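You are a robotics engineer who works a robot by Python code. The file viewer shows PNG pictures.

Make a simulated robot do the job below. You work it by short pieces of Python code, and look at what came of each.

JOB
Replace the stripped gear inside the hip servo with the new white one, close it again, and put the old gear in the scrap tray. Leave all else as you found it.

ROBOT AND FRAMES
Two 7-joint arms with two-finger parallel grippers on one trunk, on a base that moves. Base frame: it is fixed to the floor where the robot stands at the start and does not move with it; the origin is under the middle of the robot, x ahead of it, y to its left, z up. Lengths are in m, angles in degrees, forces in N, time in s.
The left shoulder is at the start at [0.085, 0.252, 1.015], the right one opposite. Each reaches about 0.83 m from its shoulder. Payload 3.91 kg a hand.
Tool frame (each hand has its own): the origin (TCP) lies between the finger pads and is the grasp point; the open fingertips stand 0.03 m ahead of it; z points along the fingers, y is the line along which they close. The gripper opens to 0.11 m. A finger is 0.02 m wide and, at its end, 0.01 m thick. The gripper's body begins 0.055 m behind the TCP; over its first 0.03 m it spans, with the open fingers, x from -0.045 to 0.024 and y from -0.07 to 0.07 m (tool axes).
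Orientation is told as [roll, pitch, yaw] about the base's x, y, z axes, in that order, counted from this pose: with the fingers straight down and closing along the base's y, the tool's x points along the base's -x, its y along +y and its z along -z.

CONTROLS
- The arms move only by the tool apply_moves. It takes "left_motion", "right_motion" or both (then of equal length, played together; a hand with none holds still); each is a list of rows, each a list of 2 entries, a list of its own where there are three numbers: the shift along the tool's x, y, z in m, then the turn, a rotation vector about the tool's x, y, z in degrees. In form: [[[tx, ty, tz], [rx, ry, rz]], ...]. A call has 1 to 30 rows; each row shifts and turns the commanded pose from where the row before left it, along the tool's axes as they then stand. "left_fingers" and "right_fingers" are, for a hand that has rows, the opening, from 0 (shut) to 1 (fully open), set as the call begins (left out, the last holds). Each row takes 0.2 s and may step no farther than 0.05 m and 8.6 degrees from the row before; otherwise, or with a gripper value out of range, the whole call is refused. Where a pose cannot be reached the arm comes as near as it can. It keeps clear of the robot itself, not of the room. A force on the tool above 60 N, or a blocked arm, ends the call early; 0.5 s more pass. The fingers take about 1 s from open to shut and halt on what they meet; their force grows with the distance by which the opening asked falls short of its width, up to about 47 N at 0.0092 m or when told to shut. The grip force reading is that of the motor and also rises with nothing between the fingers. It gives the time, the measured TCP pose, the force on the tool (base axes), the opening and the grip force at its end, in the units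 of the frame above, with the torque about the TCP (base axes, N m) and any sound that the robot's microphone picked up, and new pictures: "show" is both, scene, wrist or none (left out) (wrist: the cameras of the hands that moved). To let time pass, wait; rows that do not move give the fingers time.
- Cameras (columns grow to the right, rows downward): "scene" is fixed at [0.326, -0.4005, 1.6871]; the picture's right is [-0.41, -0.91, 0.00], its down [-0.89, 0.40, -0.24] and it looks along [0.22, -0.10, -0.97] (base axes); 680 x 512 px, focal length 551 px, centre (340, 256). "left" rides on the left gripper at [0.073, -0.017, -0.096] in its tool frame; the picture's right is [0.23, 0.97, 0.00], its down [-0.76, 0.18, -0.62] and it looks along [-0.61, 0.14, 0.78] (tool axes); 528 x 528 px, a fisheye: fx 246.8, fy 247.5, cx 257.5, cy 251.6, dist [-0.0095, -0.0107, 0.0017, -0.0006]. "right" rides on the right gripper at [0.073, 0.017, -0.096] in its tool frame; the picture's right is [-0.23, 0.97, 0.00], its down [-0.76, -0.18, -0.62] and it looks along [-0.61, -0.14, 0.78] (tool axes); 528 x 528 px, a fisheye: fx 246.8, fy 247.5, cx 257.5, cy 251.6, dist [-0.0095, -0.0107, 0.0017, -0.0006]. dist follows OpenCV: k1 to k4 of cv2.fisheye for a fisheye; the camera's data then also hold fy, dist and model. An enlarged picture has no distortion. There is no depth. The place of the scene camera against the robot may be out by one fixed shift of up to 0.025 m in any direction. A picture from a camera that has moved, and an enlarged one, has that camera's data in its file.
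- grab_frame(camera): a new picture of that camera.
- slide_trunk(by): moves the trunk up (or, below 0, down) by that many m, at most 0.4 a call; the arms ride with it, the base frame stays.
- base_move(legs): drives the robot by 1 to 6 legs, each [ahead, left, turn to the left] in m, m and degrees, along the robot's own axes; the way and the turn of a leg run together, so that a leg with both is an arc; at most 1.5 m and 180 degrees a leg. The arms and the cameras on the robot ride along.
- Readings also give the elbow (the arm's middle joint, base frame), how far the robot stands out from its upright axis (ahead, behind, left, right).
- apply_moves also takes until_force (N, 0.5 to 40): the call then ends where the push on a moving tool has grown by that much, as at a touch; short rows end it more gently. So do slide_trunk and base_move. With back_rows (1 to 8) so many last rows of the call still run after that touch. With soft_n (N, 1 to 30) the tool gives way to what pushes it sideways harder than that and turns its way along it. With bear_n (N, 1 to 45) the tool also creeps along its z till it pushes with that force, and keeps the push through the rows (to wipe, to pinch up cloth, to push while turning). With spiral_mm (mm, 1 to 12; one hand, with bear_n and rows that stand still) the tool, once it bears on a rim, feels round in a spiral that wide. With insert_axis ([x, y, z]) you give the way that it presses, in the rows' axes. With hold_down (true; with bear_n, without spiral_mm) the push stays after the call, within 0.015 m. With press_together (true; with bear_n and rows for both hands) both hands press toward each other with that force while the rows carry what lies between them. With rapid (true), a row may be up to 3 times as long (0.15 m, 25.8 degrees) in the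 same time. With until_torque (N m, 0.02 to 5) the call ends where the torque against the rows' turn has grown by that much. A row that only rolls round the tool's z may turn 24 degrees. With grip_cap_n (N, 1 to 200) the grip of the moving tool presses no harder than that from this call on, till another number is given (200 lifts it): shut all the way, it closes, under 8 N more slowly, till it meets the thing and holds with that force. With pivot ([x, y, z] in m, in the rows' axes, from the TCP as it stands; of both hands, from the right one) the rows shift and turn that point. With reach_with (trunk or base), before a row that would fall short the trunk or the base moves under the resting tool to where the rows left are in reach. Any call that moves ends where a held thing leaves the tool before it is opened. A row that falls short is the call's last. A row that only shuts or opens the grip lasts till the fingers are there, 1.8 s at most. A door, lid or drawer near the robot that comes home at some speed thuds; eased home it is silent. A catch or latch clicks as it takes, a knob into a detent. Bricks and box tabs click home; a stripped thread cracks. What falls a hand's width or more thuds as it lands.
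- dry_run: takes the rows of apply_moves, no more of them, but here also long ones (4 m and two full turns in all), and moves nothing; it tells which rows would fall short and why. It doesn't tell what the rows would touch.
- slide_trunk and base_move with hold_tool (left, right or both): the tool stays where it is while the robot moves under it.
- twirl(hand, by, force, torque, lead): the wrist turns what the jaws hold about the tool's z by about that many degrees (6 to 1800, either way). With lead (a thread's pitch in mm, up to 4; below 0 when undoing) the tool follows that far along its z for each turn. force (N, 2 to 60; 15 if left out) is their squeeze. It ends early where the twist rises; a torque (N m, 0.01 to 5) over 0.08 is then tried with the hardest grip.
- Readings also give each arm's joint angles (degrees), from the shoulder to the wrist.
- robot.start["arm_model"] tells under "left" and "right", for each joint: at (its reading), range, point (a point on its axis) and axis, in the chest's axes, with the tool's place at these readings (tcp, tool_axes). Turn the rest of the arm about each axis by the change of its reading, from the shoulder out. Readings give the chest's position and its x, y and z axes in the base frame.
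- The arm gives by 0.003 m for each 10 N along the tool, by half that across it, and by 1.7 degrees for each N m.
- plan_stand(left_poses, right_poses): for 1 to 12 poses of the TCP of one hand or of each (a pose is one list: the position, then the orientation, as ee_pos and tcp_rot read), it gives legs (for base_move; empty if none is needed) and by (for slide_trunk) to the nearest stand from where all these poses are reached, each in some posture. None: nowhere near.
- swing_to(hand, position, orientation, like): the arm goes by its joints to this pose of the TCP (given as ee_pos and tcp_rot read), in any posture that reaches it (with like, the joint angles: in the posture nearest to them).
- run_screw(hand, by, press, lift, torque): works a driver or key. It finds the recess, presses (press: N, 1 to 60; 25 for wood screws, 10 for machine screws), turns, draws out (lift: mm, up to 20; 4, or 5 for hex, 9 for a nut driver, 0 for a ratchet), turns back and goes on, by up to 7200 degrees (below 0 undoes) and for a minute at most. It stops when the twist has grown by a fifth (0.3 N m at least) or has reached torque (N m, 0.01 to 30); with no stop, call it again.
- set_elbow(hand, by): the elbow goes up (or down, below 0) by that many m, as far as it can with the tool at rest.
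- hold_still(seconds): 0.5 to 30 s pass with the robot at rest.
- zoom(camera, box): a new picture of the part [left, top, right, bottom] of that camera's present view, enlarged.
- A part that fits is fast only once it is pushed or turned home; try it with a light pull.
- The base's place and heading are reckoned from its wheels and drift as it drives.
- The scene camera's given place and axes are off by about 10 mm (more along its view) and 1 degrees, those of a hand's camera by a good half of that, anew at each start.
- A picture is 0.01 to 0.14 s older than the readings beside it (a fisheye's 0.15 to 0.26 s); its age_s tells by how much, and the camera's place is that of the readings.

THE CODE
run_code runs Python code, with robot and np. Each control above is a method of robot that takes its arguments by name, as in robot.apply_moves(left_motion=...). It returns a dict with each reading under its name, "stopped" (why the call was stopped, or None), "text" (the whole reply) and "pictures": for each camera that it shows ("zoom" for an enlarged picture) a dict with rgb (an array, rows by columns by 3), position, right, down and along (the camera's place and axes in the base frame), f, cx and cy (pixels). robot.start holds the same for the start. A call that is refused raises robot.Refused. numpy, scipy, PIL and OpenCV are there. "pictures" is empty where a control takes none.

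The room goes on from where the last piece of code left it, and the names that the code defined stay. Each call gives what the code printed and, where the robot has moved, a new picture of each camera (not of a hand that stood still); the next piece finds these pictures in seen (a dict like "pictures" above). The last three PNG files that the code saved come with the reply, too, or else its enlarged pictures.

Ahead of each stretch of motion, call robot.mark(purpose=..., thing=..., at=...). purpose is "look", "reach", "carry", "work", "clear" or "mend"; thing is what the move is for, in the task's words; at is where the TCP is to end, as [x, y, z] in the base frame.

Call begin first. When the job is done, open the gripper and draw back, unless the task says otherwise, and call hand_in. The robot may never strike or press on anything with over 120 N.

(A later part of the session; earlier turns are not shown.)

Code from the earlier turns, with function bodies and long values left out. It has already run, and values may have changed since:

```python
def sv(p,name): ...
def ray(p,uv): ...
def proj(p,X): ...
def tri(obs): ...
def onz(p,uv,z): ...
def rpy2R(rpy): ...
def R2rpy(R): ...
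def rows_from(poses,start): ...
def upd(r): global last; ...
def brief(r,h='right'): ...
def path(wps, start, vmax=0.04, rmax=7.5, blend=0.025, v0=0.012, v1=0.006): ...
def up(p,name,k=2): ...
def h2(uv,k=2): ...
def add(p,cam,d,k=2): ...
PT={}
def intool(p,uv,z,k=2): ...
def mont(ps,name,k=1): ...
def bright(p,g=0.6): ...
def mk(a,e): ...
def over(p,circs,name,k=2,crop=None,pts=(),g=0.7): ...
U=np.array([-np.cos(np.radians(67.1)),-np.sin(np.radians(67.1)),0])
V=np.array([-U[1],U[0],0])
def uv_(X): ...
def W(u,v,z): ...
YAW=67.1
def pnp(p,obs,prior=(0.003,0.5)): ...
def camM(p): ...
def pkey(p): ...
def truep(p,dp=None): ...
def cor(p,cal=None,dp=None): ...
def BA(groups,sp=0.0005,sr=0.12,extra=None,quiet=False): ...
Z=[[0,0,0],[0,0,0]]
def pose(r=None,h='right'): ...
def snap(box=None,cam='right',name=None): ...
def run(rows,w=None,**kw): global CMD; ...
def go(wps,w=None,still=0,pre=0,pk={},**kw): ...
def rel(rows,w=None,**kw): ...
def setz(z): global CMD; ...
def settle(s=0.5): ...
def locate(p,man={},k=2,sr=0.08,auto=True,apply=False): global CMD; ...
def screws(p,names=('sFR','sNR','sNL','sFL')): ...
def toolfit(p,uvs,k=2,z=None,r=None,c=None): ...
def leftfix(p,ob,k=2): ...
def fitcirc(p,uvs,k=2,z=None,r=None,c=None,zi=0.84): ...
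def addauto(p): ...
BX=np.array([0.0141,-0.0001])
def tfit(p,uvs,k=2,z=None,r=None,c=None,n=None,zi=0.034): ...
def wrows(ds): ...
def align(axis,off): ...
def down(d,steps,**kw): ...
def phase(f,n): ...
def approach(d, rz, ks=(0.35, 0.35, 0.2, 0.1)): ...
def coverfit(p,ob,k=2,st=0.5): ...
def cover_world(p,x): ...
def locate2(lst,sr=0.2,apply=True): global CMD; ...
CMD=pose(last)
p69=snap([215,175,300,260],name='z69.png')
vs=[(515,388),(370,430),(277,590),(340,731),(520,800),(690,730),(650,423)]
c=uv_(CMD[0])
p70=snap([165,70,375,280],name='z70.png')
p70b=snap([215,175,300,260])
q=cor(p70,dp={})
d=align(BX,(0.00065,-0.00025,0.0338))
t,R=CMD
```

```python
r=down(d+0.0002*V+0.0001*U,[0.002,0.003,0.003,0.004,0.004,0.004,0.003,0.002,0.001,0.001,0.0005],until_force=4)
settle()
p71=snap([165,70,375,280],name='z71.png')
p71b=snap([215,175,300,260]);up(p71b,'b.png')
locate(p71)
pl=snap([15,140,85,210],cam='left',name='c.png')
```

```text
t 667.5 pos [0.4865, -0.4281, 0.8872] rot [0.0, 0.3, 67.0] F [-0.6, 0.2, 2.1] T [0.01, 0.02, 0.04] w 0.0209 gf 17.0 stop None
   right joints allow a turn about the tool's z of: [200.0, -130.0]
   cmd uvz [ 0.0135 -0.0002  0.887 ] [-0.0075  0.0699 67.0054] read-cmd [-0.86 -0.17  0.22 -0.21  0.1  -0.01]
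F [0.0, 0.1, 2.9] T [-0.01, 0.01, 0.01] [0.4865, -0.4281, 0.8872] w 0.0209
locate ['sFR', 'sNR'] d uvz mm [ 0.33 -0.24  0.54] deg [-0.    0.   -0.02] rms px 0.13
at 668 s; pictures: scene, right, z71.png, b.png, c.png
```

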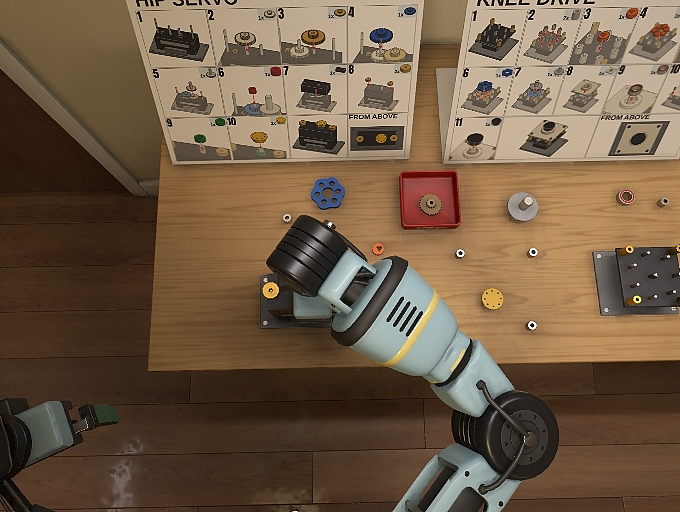

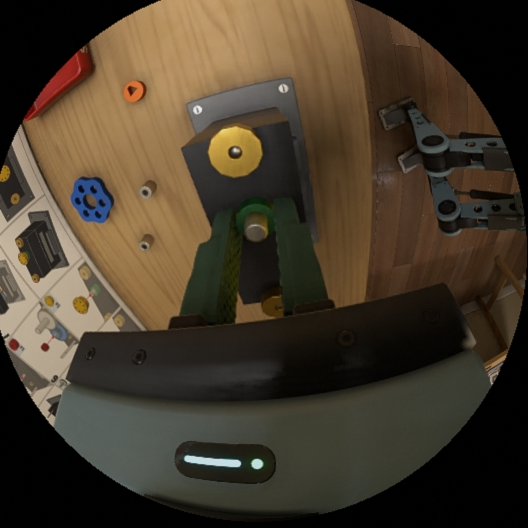

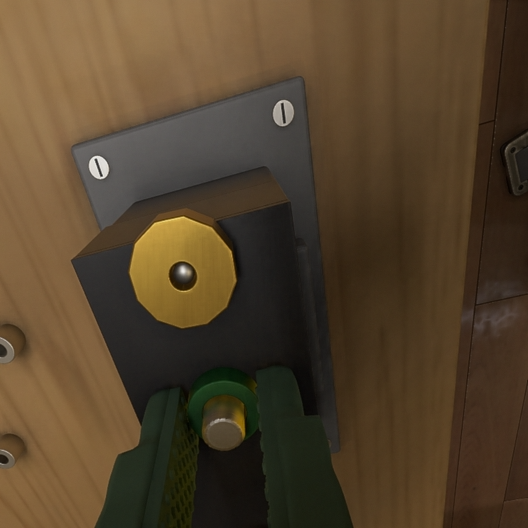

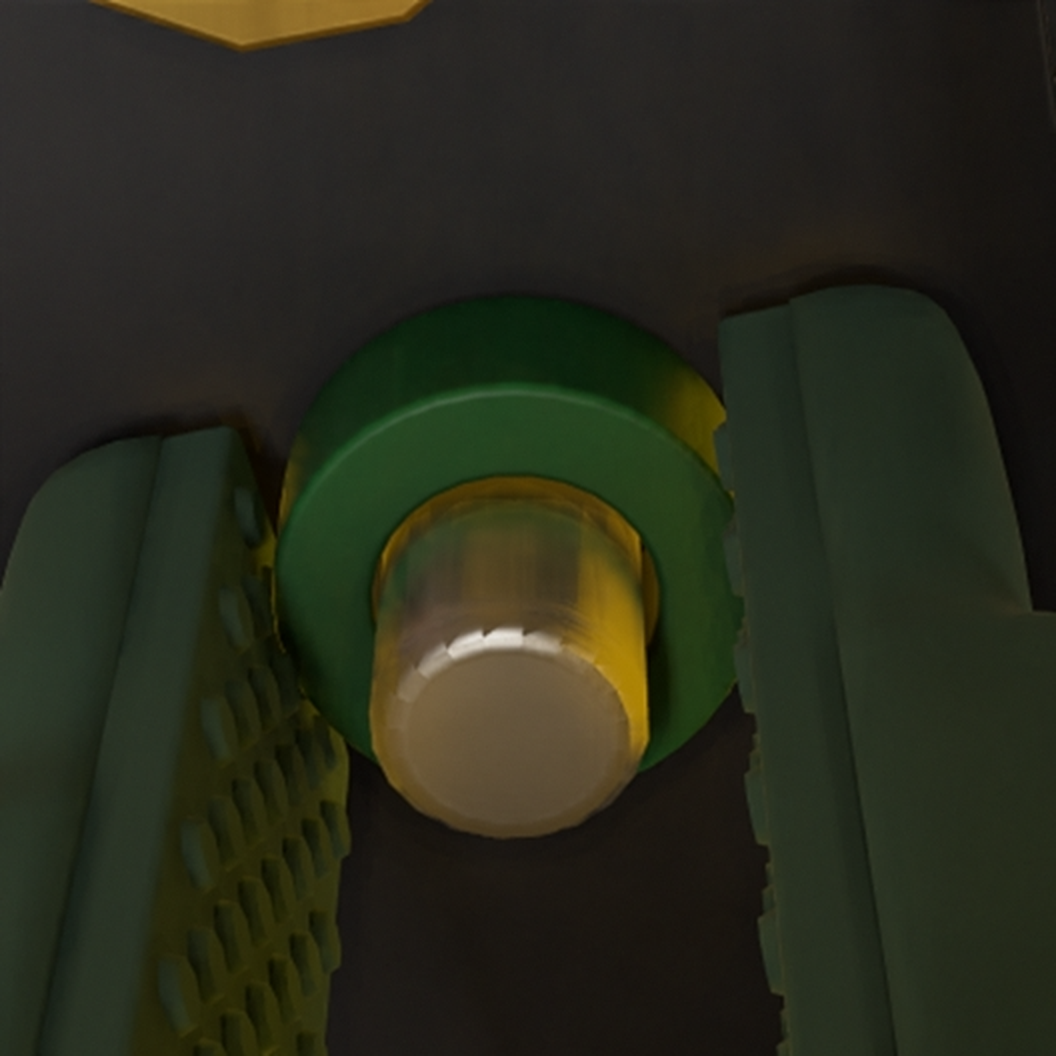

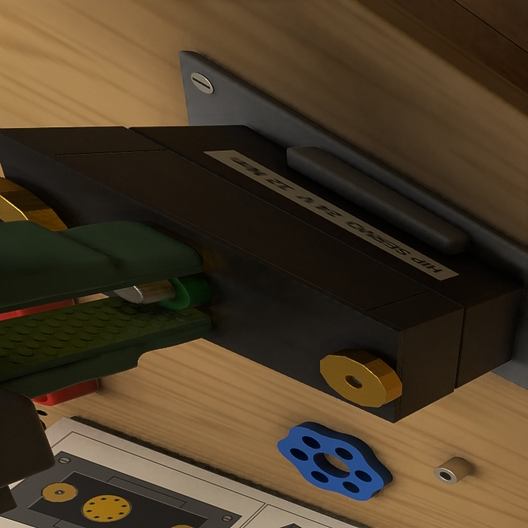

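```python
robot.mark(purpose='clear',thing='green ring of the output shaft',at=[float(x) for x in W(BX[0],BX[1],0.915)])
r=rel([Z],w=0.032,grip_cap_n=200)
tgt=W(0.30,-0.005,0.811)
robot.mark(purpose='reach',thing='yellow horn of the hip servo',at=[float(x) for x in W(0.30,-0.005,0.7915)])
c=uv_(CMD[0])
r=go([(W(c[0],c[1],0.925),YAW),(W(0.25,-0.005,0.92),YAW),(W(0.30,-0.005,0.85),YAW),(tgt,YAW)],w=0.048,still=3,pk=dict(blend=0.022))
p72=snap([200,150,320,270],name='z72.png');up(p72,'a.png')
ps=snap([250,250,375,344],cam='scene',name='c.png')
```

```text
t 668.6 pos [0.486, -0.4267, 0.8855] rot [0.1, 0.3, 67.0] F [-0.6, -0.1, 0.1] T [0.02, -0.04, -0.01] w 0.0317 gf 0.0 stop None
   right joints allow a turn about the tool's z of: [200.0, -130.0]
   cmd uvz [ 0.0135 -0.0002  0.887 ] [-0.0075  0.0699 67.0054] read-cmd [-1.36  1.23 -1.48 -0.17  0.19 -0.01]
t 671.9 pos [0.3705, -0.6905, 0.8093] rot [0.1, 0.2, 67.0] F [0.5, -0.3, -1.0] T [0.02, 0.03, -0.03] w 0.0477 gf 0.0 stop None
   right joints allow a turn about the tool's z of: [250.0, -90.0]
   cmd uvz [ 0.3   -0.005  0.811] [ 0.   0.  67.1] read-cmd [-0.92 -0.55 -1.7  -0.15  0.17 -0.1 ]
at 672 s; pictures: scene, right, z72.png, a.png, c.png
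```

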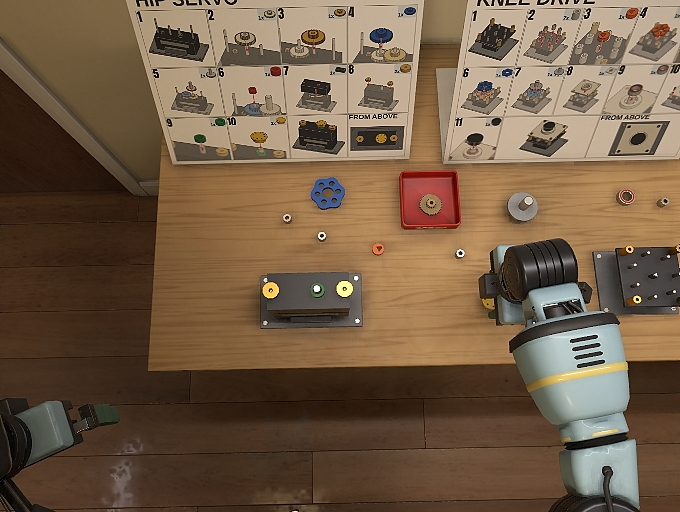

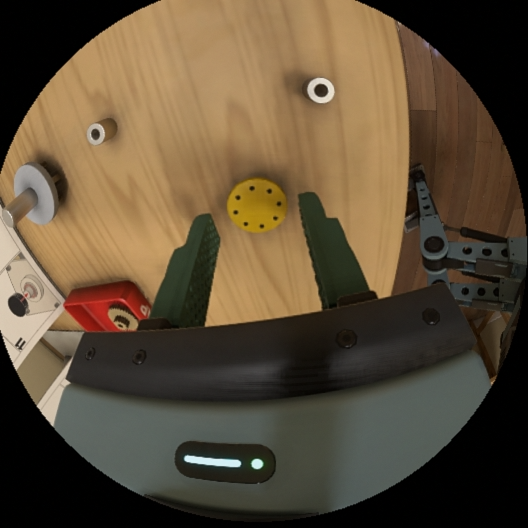

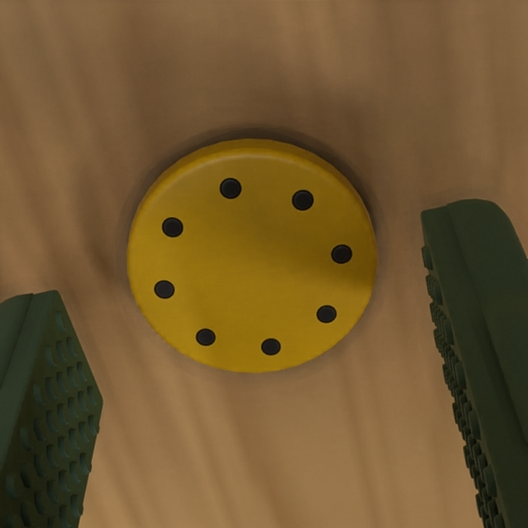

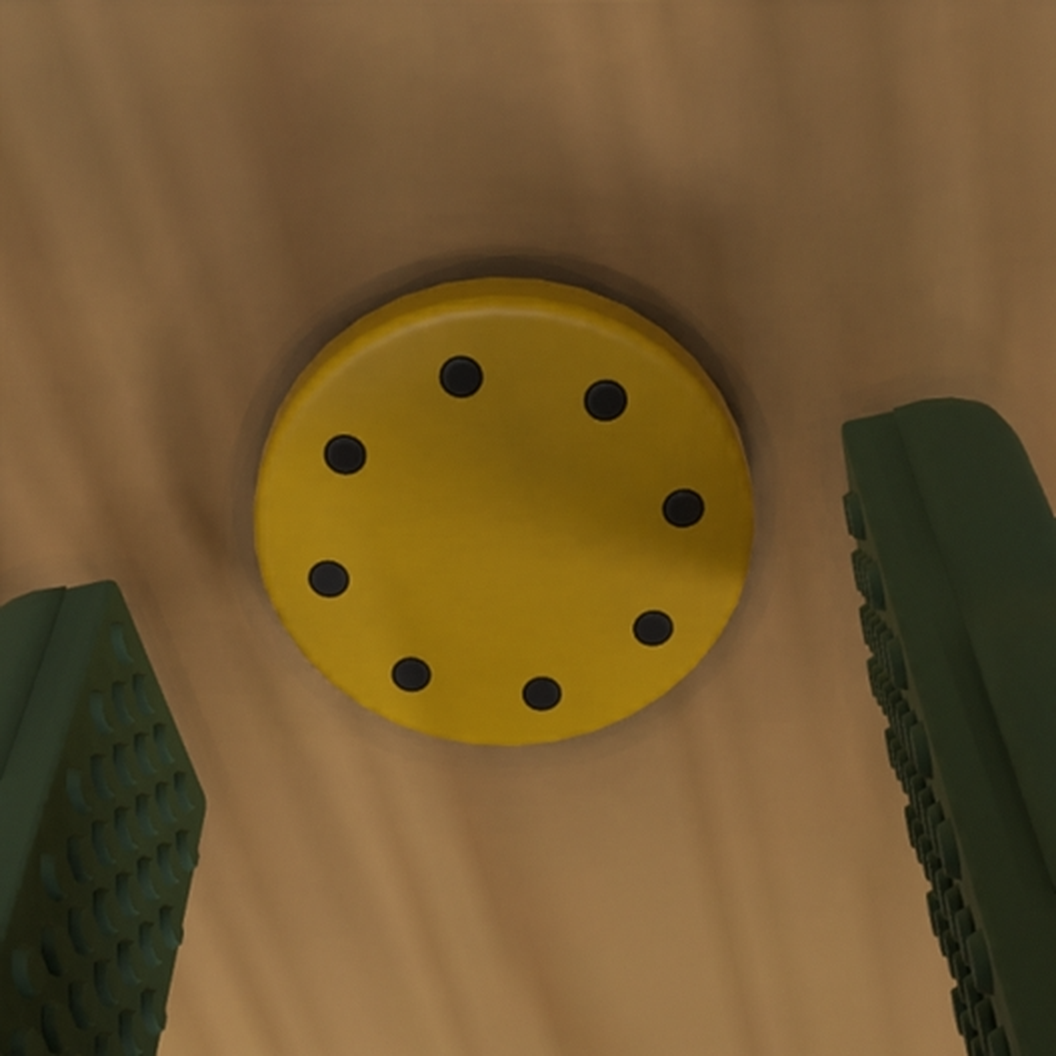

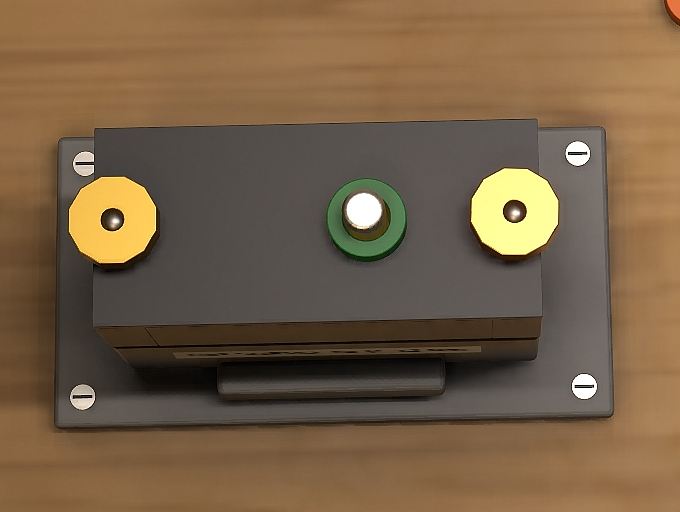

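```python
hs=[(461,376),(605,400),(683,508),(652,628),(541,693),(411,674),(328,578),(345,454)]
H=np.array([PT['h%d'%i] for i in range(8)]);rH=np.linalg.norm(H[:,:2]-H[:,:2].mean(0),axis=1).mean();print(rH,uv_(H.mean(0)))
print(tfit(p72,hs,r=rH,n=8));print(tfit(p72,hs,z=0.039,n=8))
```

```text
0.013080015472593473 [ 0.0143 -0.0001  0.8779]
{'x': 1.49, 'y': 0.37, 'z': 39.0, 'r': 13.08, 'rms': 0.009, 'phase': -0.73, 'q': 1.0}
{'x': 1.49, 'y': 0.37, 'z': 39.0, 'r': 13.08, 'rms': 0.009, 'phase': -0.73, 'q': 1.0}
at 672 s; pictures: none, as the robot has not moved
```

```python
t,R=CMD;d=(0.0015,0.0004,0.0186)
robot.mark(purpose='reach',thing='yellow horn of the hip servo',at=[float(x) for x in t+R@np.array(d)])
r=approach(d,0)
r=rel([Z,Z,Z],w=0,grip_cap_n=45)
p73=snap([205,165,310,270],name='z73.png');up(p73,'a.png')
```

```text
t 673.0 pos [0.37, -0.6911, 0.7913] rot [0.1, 0.2, 67.0] F [-0.6, 0.1, 0.8] T [0.02, 0.0, 0.01] w 0.0477 gf 0.1 stop None
   right joints allow a turn about the tool's z of: [250.0, -90.0]
   cmd uvz [ 0.3015 -0.0054  0.7924] [ 0.   0.  67.1] read-cmd [-0.47  0.08 -1.1  -0.15  0.17 -0.1 ]
t 674.0 pos [0.37, -0.6911, 0.7914] rot [0.1, 0.2, 67.0] F [-0.2, 0.3, -0.6] T [0.0, 0.03, -0.01] w 0.0344 gf 46.9 stop None
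   right joints allow a turn about the tool's z of: [250.0, -90.0]
   cmd uvz [ 0.3015 -0.0054  0.7924] [ 0.   0.  67.1] read-cmd [-0.47  0.08 -1.   -0.15  0.17 -0.1 ]
at 674 s; pictures: scene, right, z73.png, a.png
```

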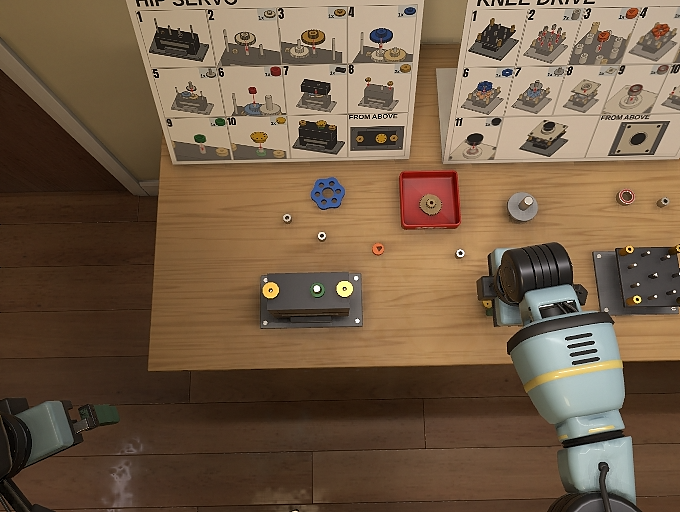

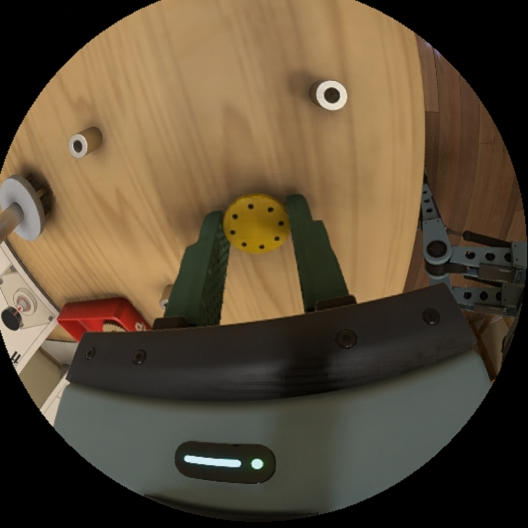

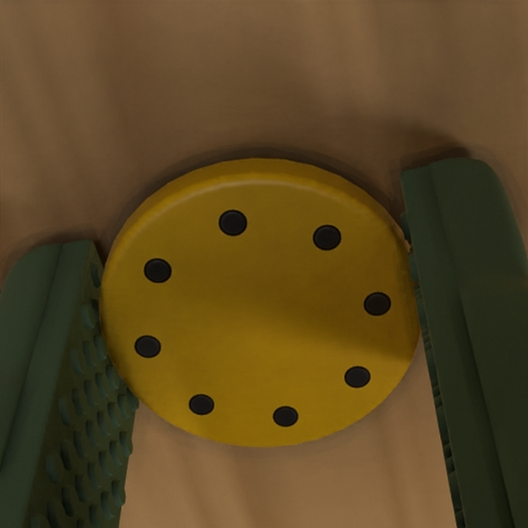

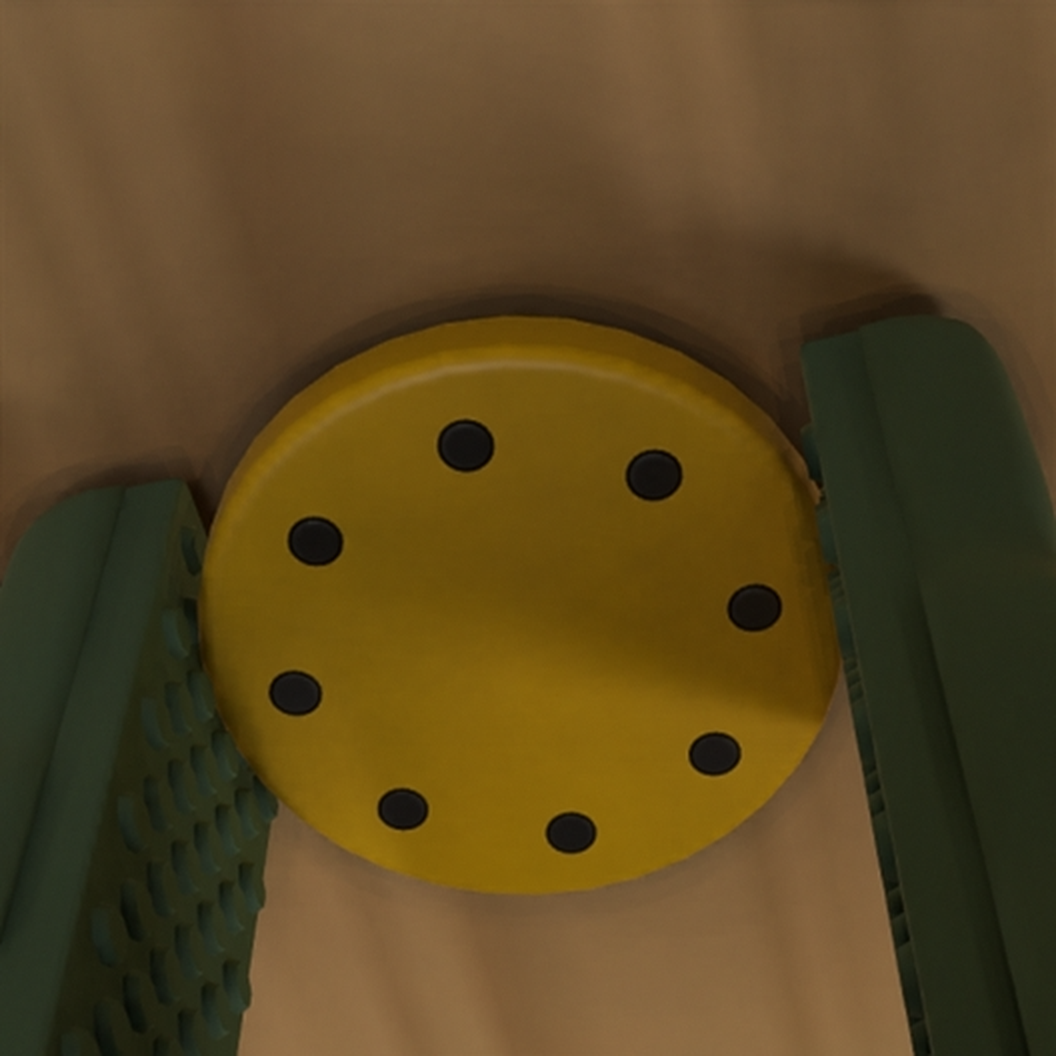

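```python
hs=[(466,445),(654,475),(754,608),(714,753),(571,832),(403,808),(295,693),(315,541)]
print(tfit(p73,hs,r=rH,n=8))
robot.mark(purpose='carry',thing='yellow horn of the hip servo',at=[float(x) for x in W(BX[0],BX[1],0.899)])
c=uv_(CMD[0])
r=go([(W(c[0],c[1],0.86),YAW),(W(0.15,-0.002,0.926),YAW),(W(BX[0],BX[1],0.928),YAW),(W(BX[0],BX[1],0.913),YAW)],still=3,pk=dict(blend=0.03))
p74=snap([165,70,375,280],name='z74.png');up(p74,'a.png')
p74b=snap([205,165,310,270]);up(p74b,'b.png')
q=cor(p74,dp={})
for n in ('sFR','sNR','cFR','cNR','nutR'): print(n,np.round(proj(q,PT[n])*2-0.5,1))
locate(p74)
pl=snap([10,150,55,195],cam='left',name='c.png')
```

```text
{'x': -0.01, 'y': -0.16, 'z': 20.05, 'r': 13.08, 'rms': 0.026, 'phase': -0.71, 'q': 1.0}
t 677.1 pos [0.4859, -0.4282, 0.9115] rot [0.1, 0.2, 67.0] F [1.2, 0.0, 0.2] T [0.02, -0.02, 0.0] w 0.0344 gf 46.6 stop None
   right joints allow a turn about the tool's z of: [200.0, -130.0]
   cmd uvz [ 0.0141 -0.0001  0.913 ] [ 0.   0.  67.1] read-cmd [-1.28  0.29 -1.5  -0.15  0.17 -0.1 ]
sFR [225.1 321.4]
sNR [556.6 225. ]
cFR [195.7 475.7]
cNR [569.  375.8]
nutR [383.7 500.1]
locate ['sFR', 'sNR'] d uvz mm [-0.27 -0.66 -1.17] deg [ 0.    0.   -0.03] rms px 0.22
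at 677 s; pictures: scene, right, a.png, b.png, c.png
```

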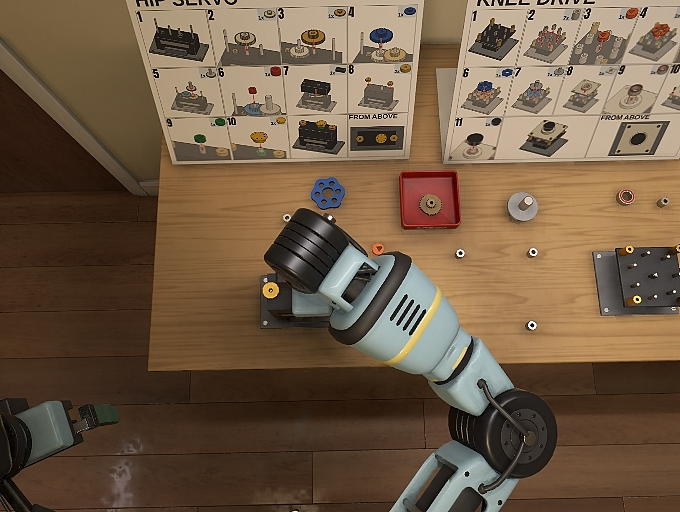

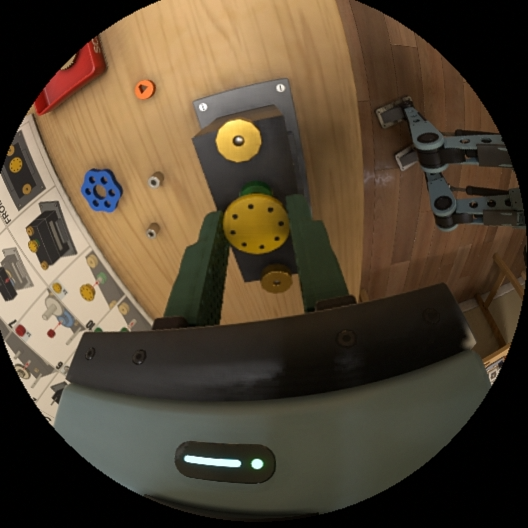

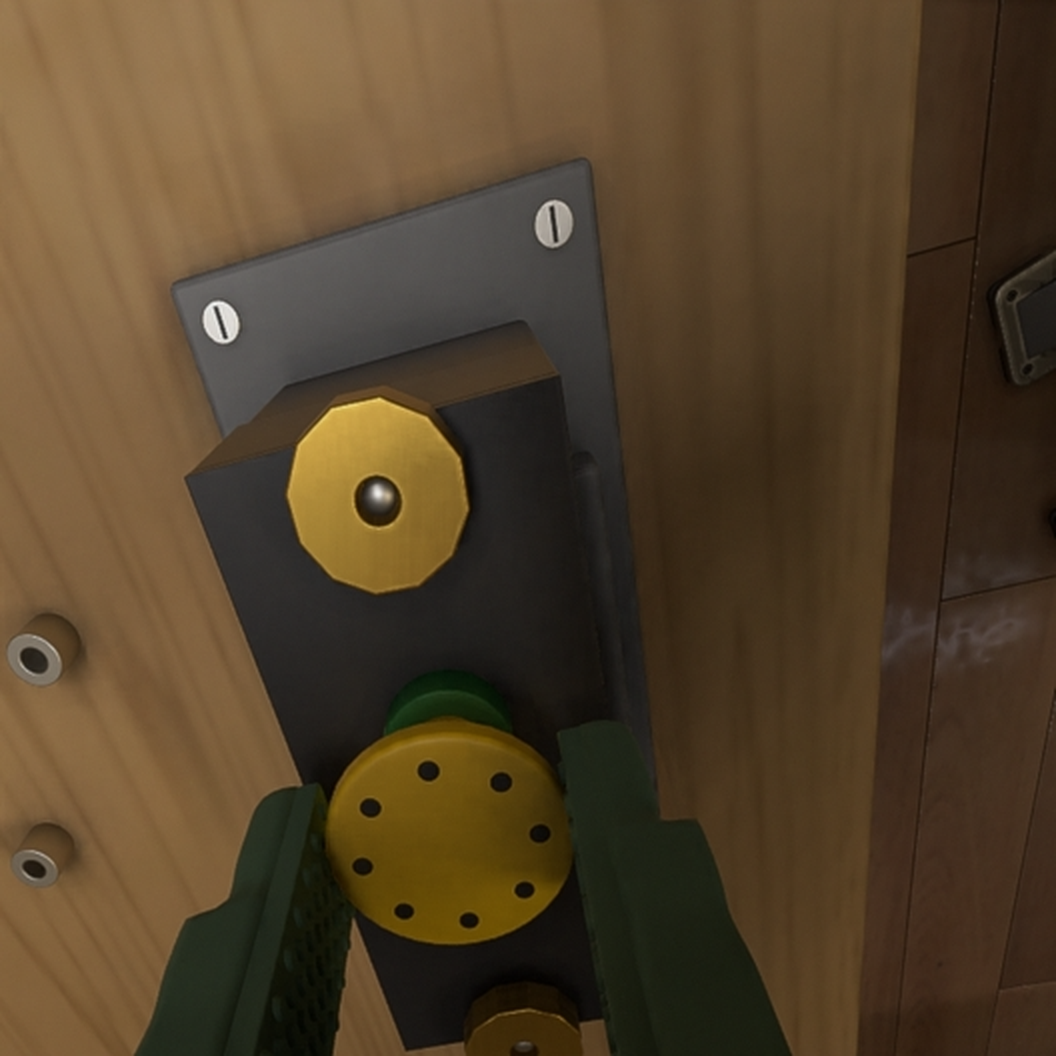

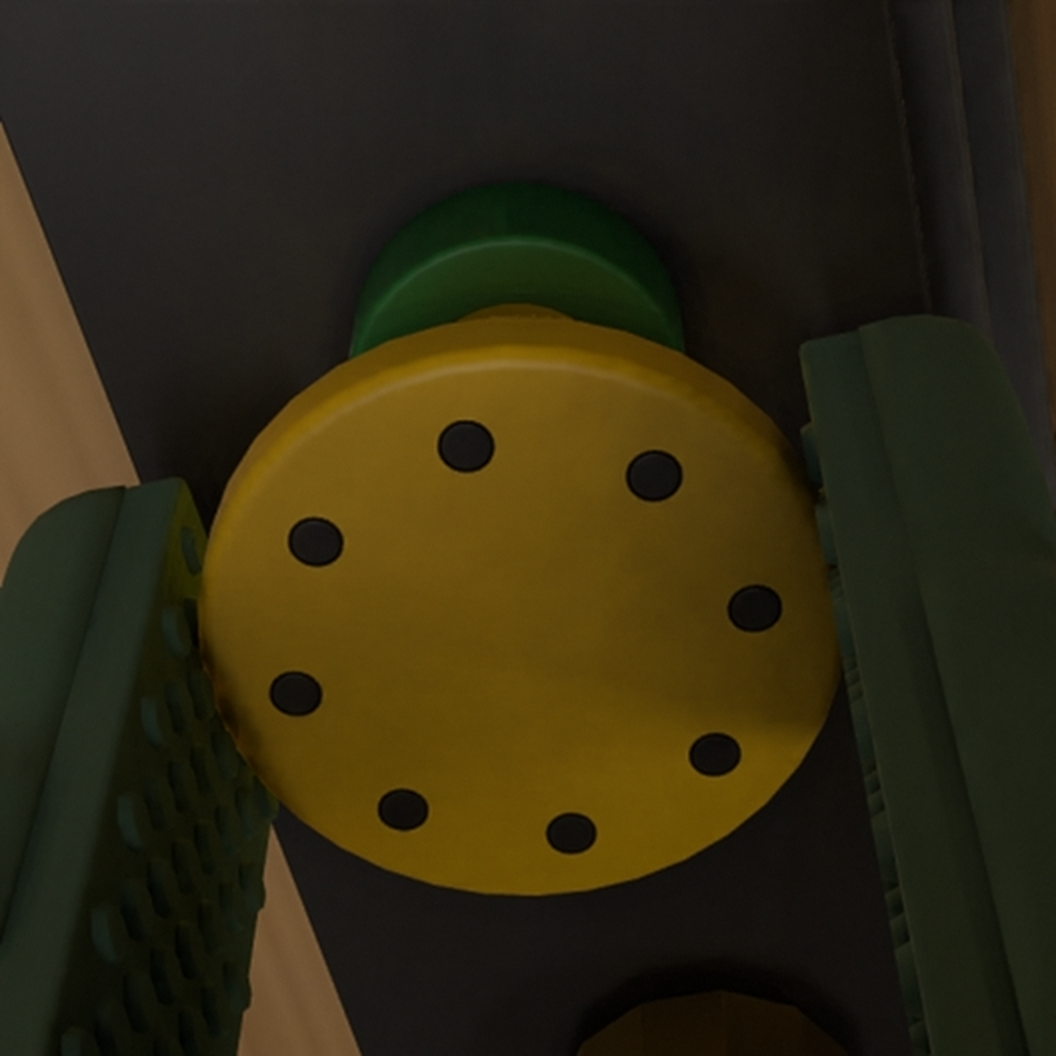

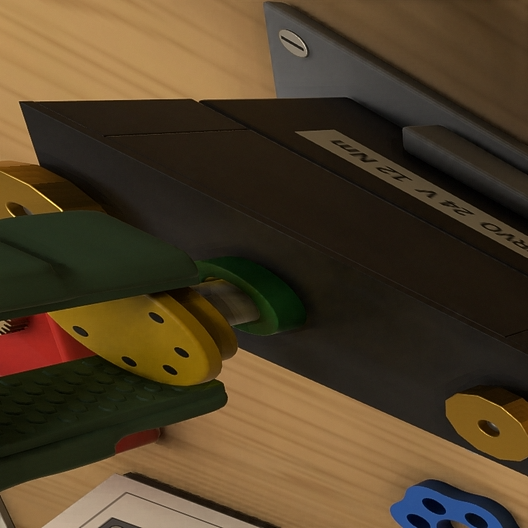

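```python
locate(p74,dict(nutR=(378,501),spA=(33.5,660),spB=(34,869)),sr=0.2,apply=True)
print(uv_(CMD[0]),R2rpy(CMD[1]))
d=align(BX,(0.0,-0.00016,0.0332))
zz=CMD[0][2]-0.8972;print(zz)
st=np.array([0.002,0.002,0.002,0.002,0.002,0.0015,0.0015,0.001,0.001]);st*=zz/st.sum()
r=down(d+0.0001*V,list(st),until_force=5)
settle()
p75=snap([165,70,375,280],name='z75.png')
p75b=snap([205,165,310,270]);up(p75b,'b.png')
locate(p75)
pl=snap([10,150,55,195],cam='left',name='c.png')
```

```text
locate ['nutR', 'spA', 'spB', 'sFR', 'sNR'] d uvz mm [-0.38 -0.51 -1.41] deg [-0.03  0.04 -0.12] rms px 0.08
[ 0.0137 -0.0006  0.9116] [ 0.0272  0.0388 66.9843]
part at [ 0.0137 -0.0005  0.8784] correction uv mm 0.35577135360762335 0.36444932466284885
0.014391269801060425
t 679.3 pos [0.4865, -0.429, 0.8983] rot [0.0, 0.2, 67.0] F [0.3, -0.4, 2.5] T [0.0, 0.0, 0.0] w 0.0344 gf 46.8 stop None
   right joints allow a turn about the tool's z of: [200.0, -130.0]
   cmd uvz [ 0.0141 -0.0001  0.8972] [ 0.0272  0.0388 66.9843] read-cmd [-0.65 -0.55  1.1  -0.16  0.04  0.02]
F [0.2, -0.5, 2.2] T [0.01, 0.02, -0.01] [0.4864, -0.429, 0.8983] w 0.0344
locate ['sFR', 'sNR'] d uvz mm [0.42 0.5  1.61] deg [-0.   -0.   -0.01] rms px 0.08
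at 680 s; pictures: scene, right, z75.png, b.png, c.png
```

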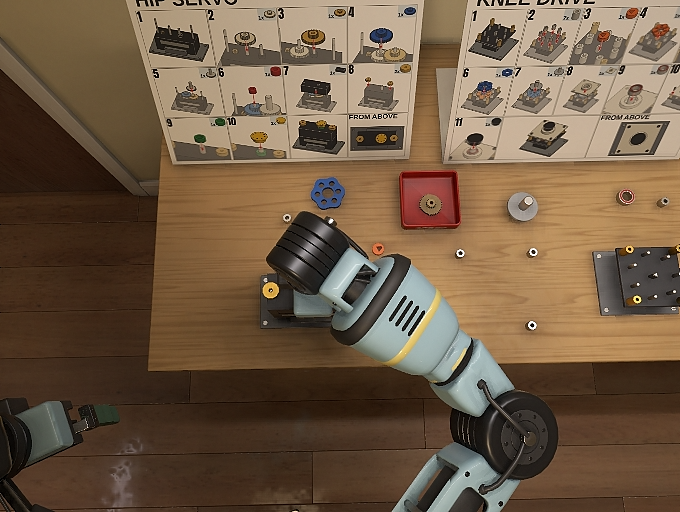

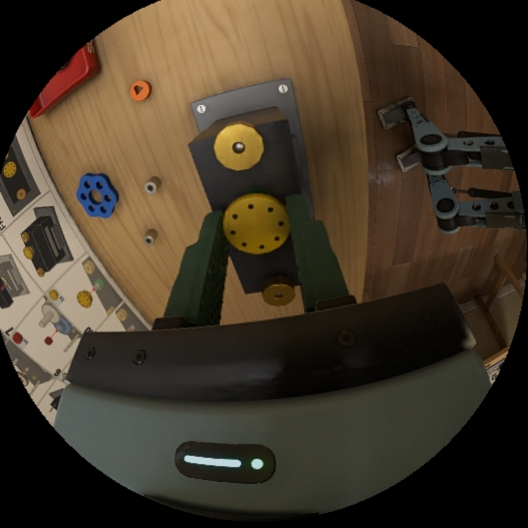

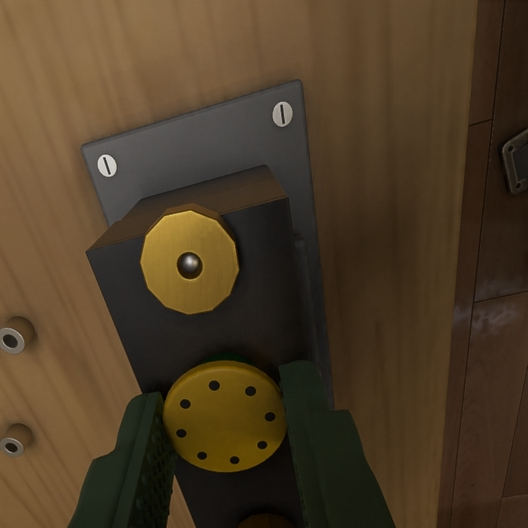

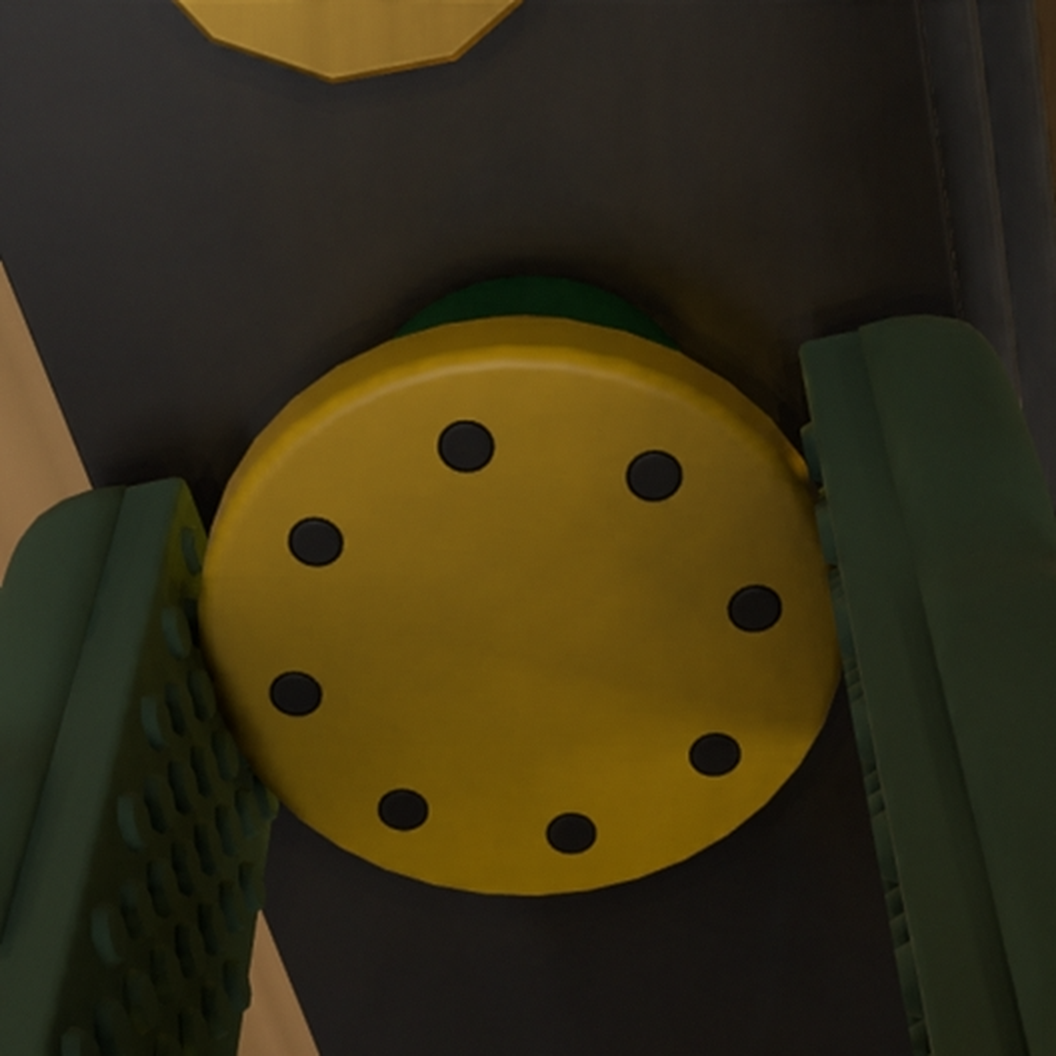

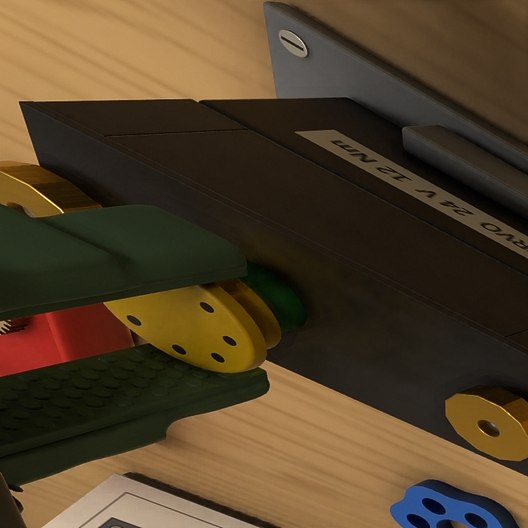

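```python
robot.mark(purpose='work',thing='yellow horn of the hip servo',at=[float(x) for x in W(BX[0],BX[1],0.898)])
zc=CMD[0][2]
r=run(wrows([np.array([0,0,-0.001])]*7)+[Z,Z],until_force=24)
p76=snap([165,70,375,280],name='z76.png')
p76b=snap([205,165,310,270]);up(p76b,'b.png')
tc=locate(p76);print(uv_(tc[0]))
print(r['text'])
```

```text
t 681.8 pos [0.4855, -0.4297, 0.8973] rot [-0.4, -0.1, 67.0] F [0.9, 0.0, 14.3] T [0.0, 0.03, -0.02] w 0.0344 gf 47.1 stop None
   right joints allow a turn about the tool's z of: [200.0, -130.0] | heard: snap
   cmd uvz [ 0.0141 -0.0001  0.8902] [ 0.0272  0.0388 66.9843] read-cmd [-1.65 -1.25  7.1  -0.04 -0.45  0.02]
locate ['sFR', 'sNR'] d uvz mm [0.07 0.7  7.04] deg [-0.01  0.   -0.01] rms px 0.17
[0.0141 0.0006 0.8972]
time: 681.8
left_ee_pos: [0.4247, -0.0783, 1.0158]
left_tcp_rot: [0.0, 0.0, 0.0]
left_wrist_force: [0.0, -0.1, 0.7]
left_mean force: [-0.52, 0.58, 0.0]
left_ft_torque: [0.02, 0.02, 0.0]
left_grip_width: 0.11
left_grasp_force: 0.1
left_joint angles: [134.1, -3.3, -68.0, 85.8, -81.4, 111.8, -87.4]
left_elbow: [0.4068, 0.2071, 1.0863]
right_ee_pos: [0.4855, -0.4297, 0.8973]
right_tcp_rot: [-0.4, -0.1, 67.0]
right_wrist_force: [0.9, 0.0, 14.3]
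right_mean force: [1.01, 0.56, 14.98]
right_ft_torque: [0.0, 0.03, -0.02]
right_grip_width: 0.0344
right_grasp_force: 47.1
right_joint angles: [107.4, 70.1, -57.3, 103.5, 87.9, -107.0, -35.7]
right_elbow: [0.2181, -0.557, 0.9985]
right joints allow a turn about the tool's z of: [200.0, -130.0]
trunk travel left (down, up): [-0.279, 0.235]
robot x, y, heading: [0.0006, 0.0024, 0.2]
stands out: [0.546, 0.319, 0.313, 0.629]
chest position: [0.0672, 0.0002, 1.0329]
chest axes: [[0.8239, -0.0004, -0.5668], [0.0, 1.0, -0.0008], [0.5668, 0.0007, 0.8239]]
heard: snap
at 682 s; pictures: scene, z76.png, b.png
```

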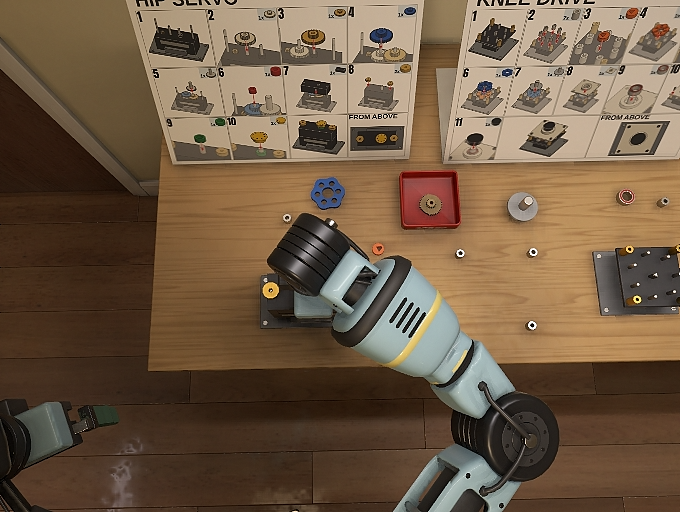

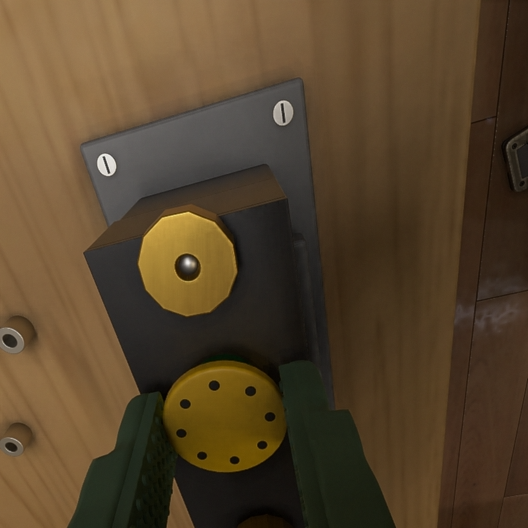

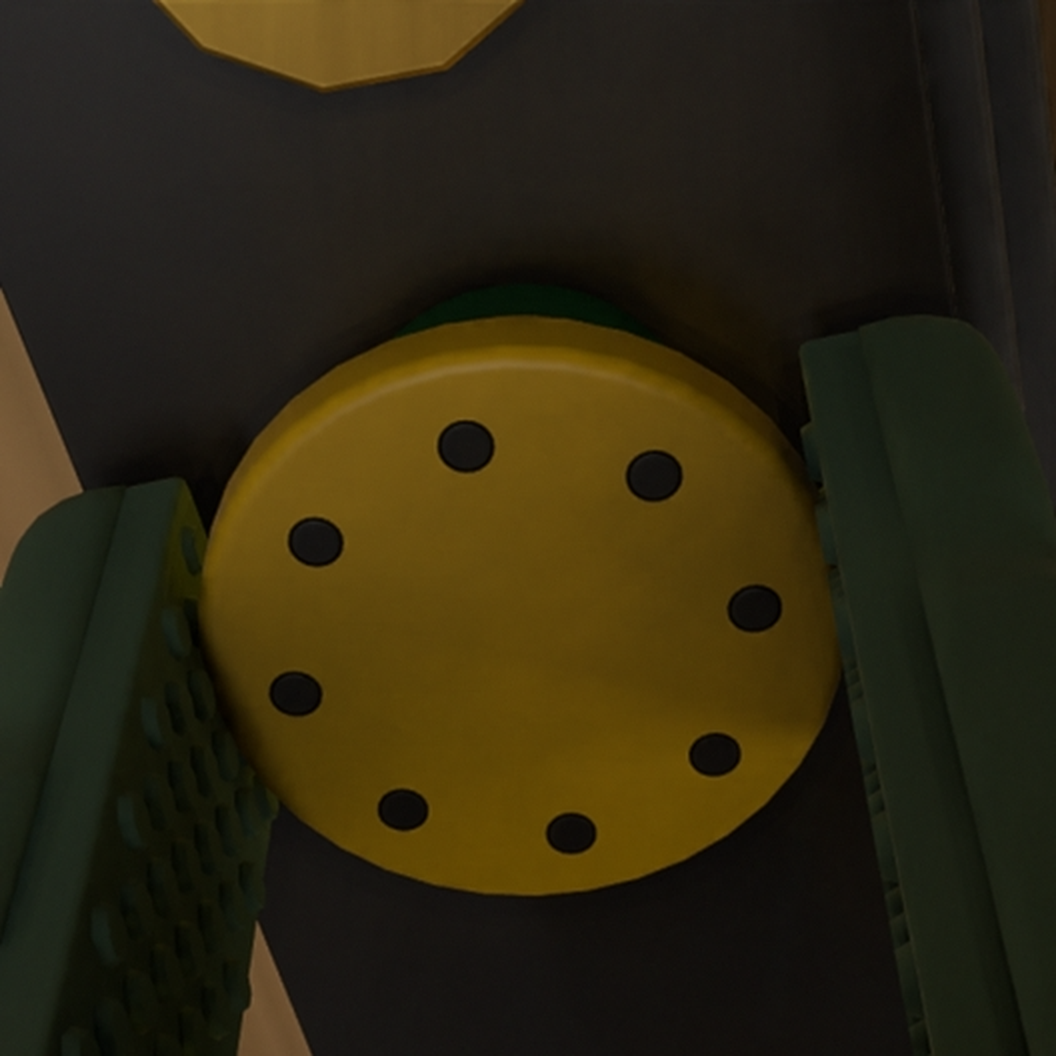

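```python
robot.mark(purpose='work',thing='yellow horn of the hip servo',at=[float(x) for x in W(BX[0],BX[1],0.898)])
r=run(wrows([np.array([0,0,s]) for s in (0.003,0.003,0.0015,0.0007)])+[Z,Z,Z])
print(r['right_mean force'] if 'right_mean force' in r else '')
p77=snap([165,70,375,280],name='z77.png')
p77b=snap([205,165,310,270]);up(p77b,'b.png')
tc=locate(p77);print(uv_(tc[0]))
```

```text
t 683.3 pos [0.4859, -0.4289, 0.8986] rot [0.1, 0.0, 66.9] F [0.3, 0.3, -1.9] T [0.03, -0.02, 0.02] w 0.0344 gf 46.6 stop None
   right joints allow a turn about the tool's z of: [200.0, -130.0]
   cmd uvz [ 0.0141 -0.0001  0.8984] [ 0.0272  0.0388 66.9843] read-cmd [-1.25 -0.45  0.2   0.06  0.05 -0.08]
[0.26, 0.43, -1.21]
locate ['sFR', 'sNR'] d uvz mm [ 0.57 -0.07  0.09] deg [-0.    0.   -0.01] rms px 0.08
[ 0.0146 -0.0002  0.8985]
at 683 s; pictures: scene, z77.png, b.png
```

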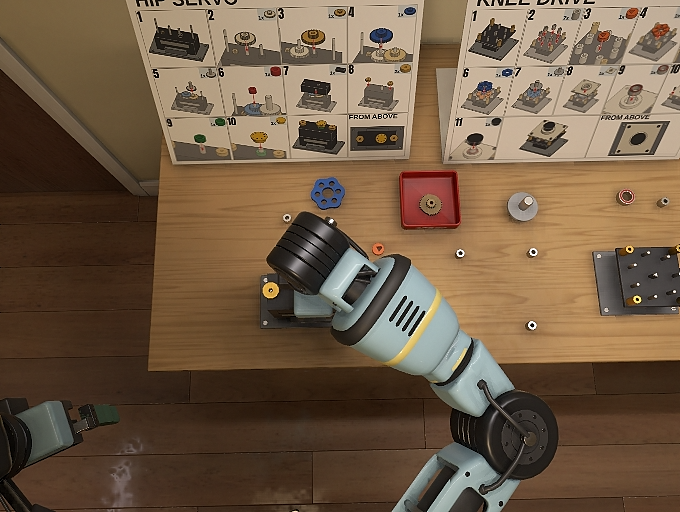

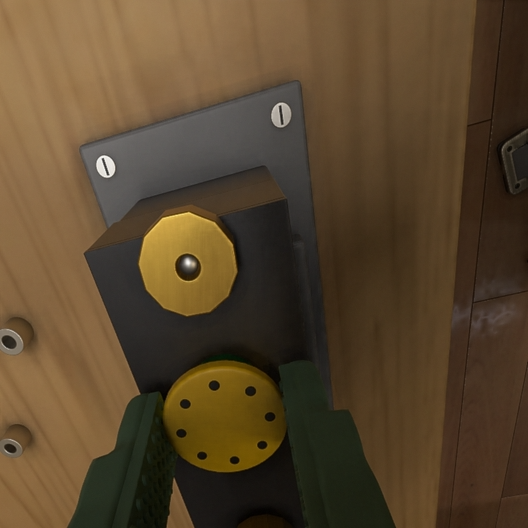

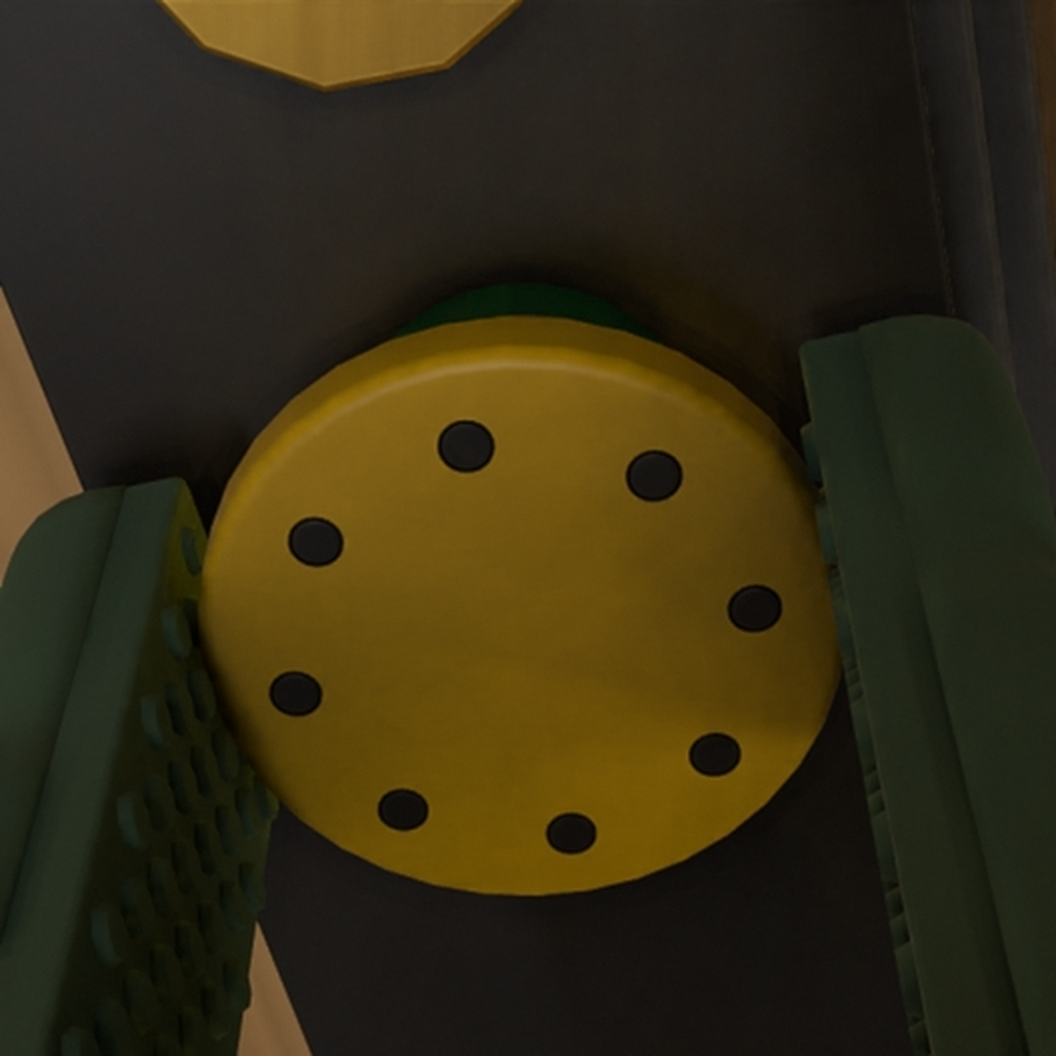

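```python
r=run(wrows([np.array([0,0,0.001])])+[Z,Z,Z])
print(r['right_mean force'])
p78b=snap([205,165,310,270]);up(p78b,'b.png')
```

```text
t 684.2 pos [0.4855, -0.4281, 0.9002] rot [0.1, 0.0, 66.9] F [-0.4, -0.2, -0.9] T [0.01, 0.01, 0.0] w 0.0344 gf 47.0 stop None
   right joints allow a turn about the tool's z of: [200.0, -130.0]
   cmd uvz [ 0.0141 -0.0001  0.8994] [ 0.0272  0.0388 66.9843] read-cmd [-1.65  0.35  0.8   0.06  0.05 -0.08]
[-0.04, 0.02, -0.7]
at 684 s; pictures: scene, b.png
```

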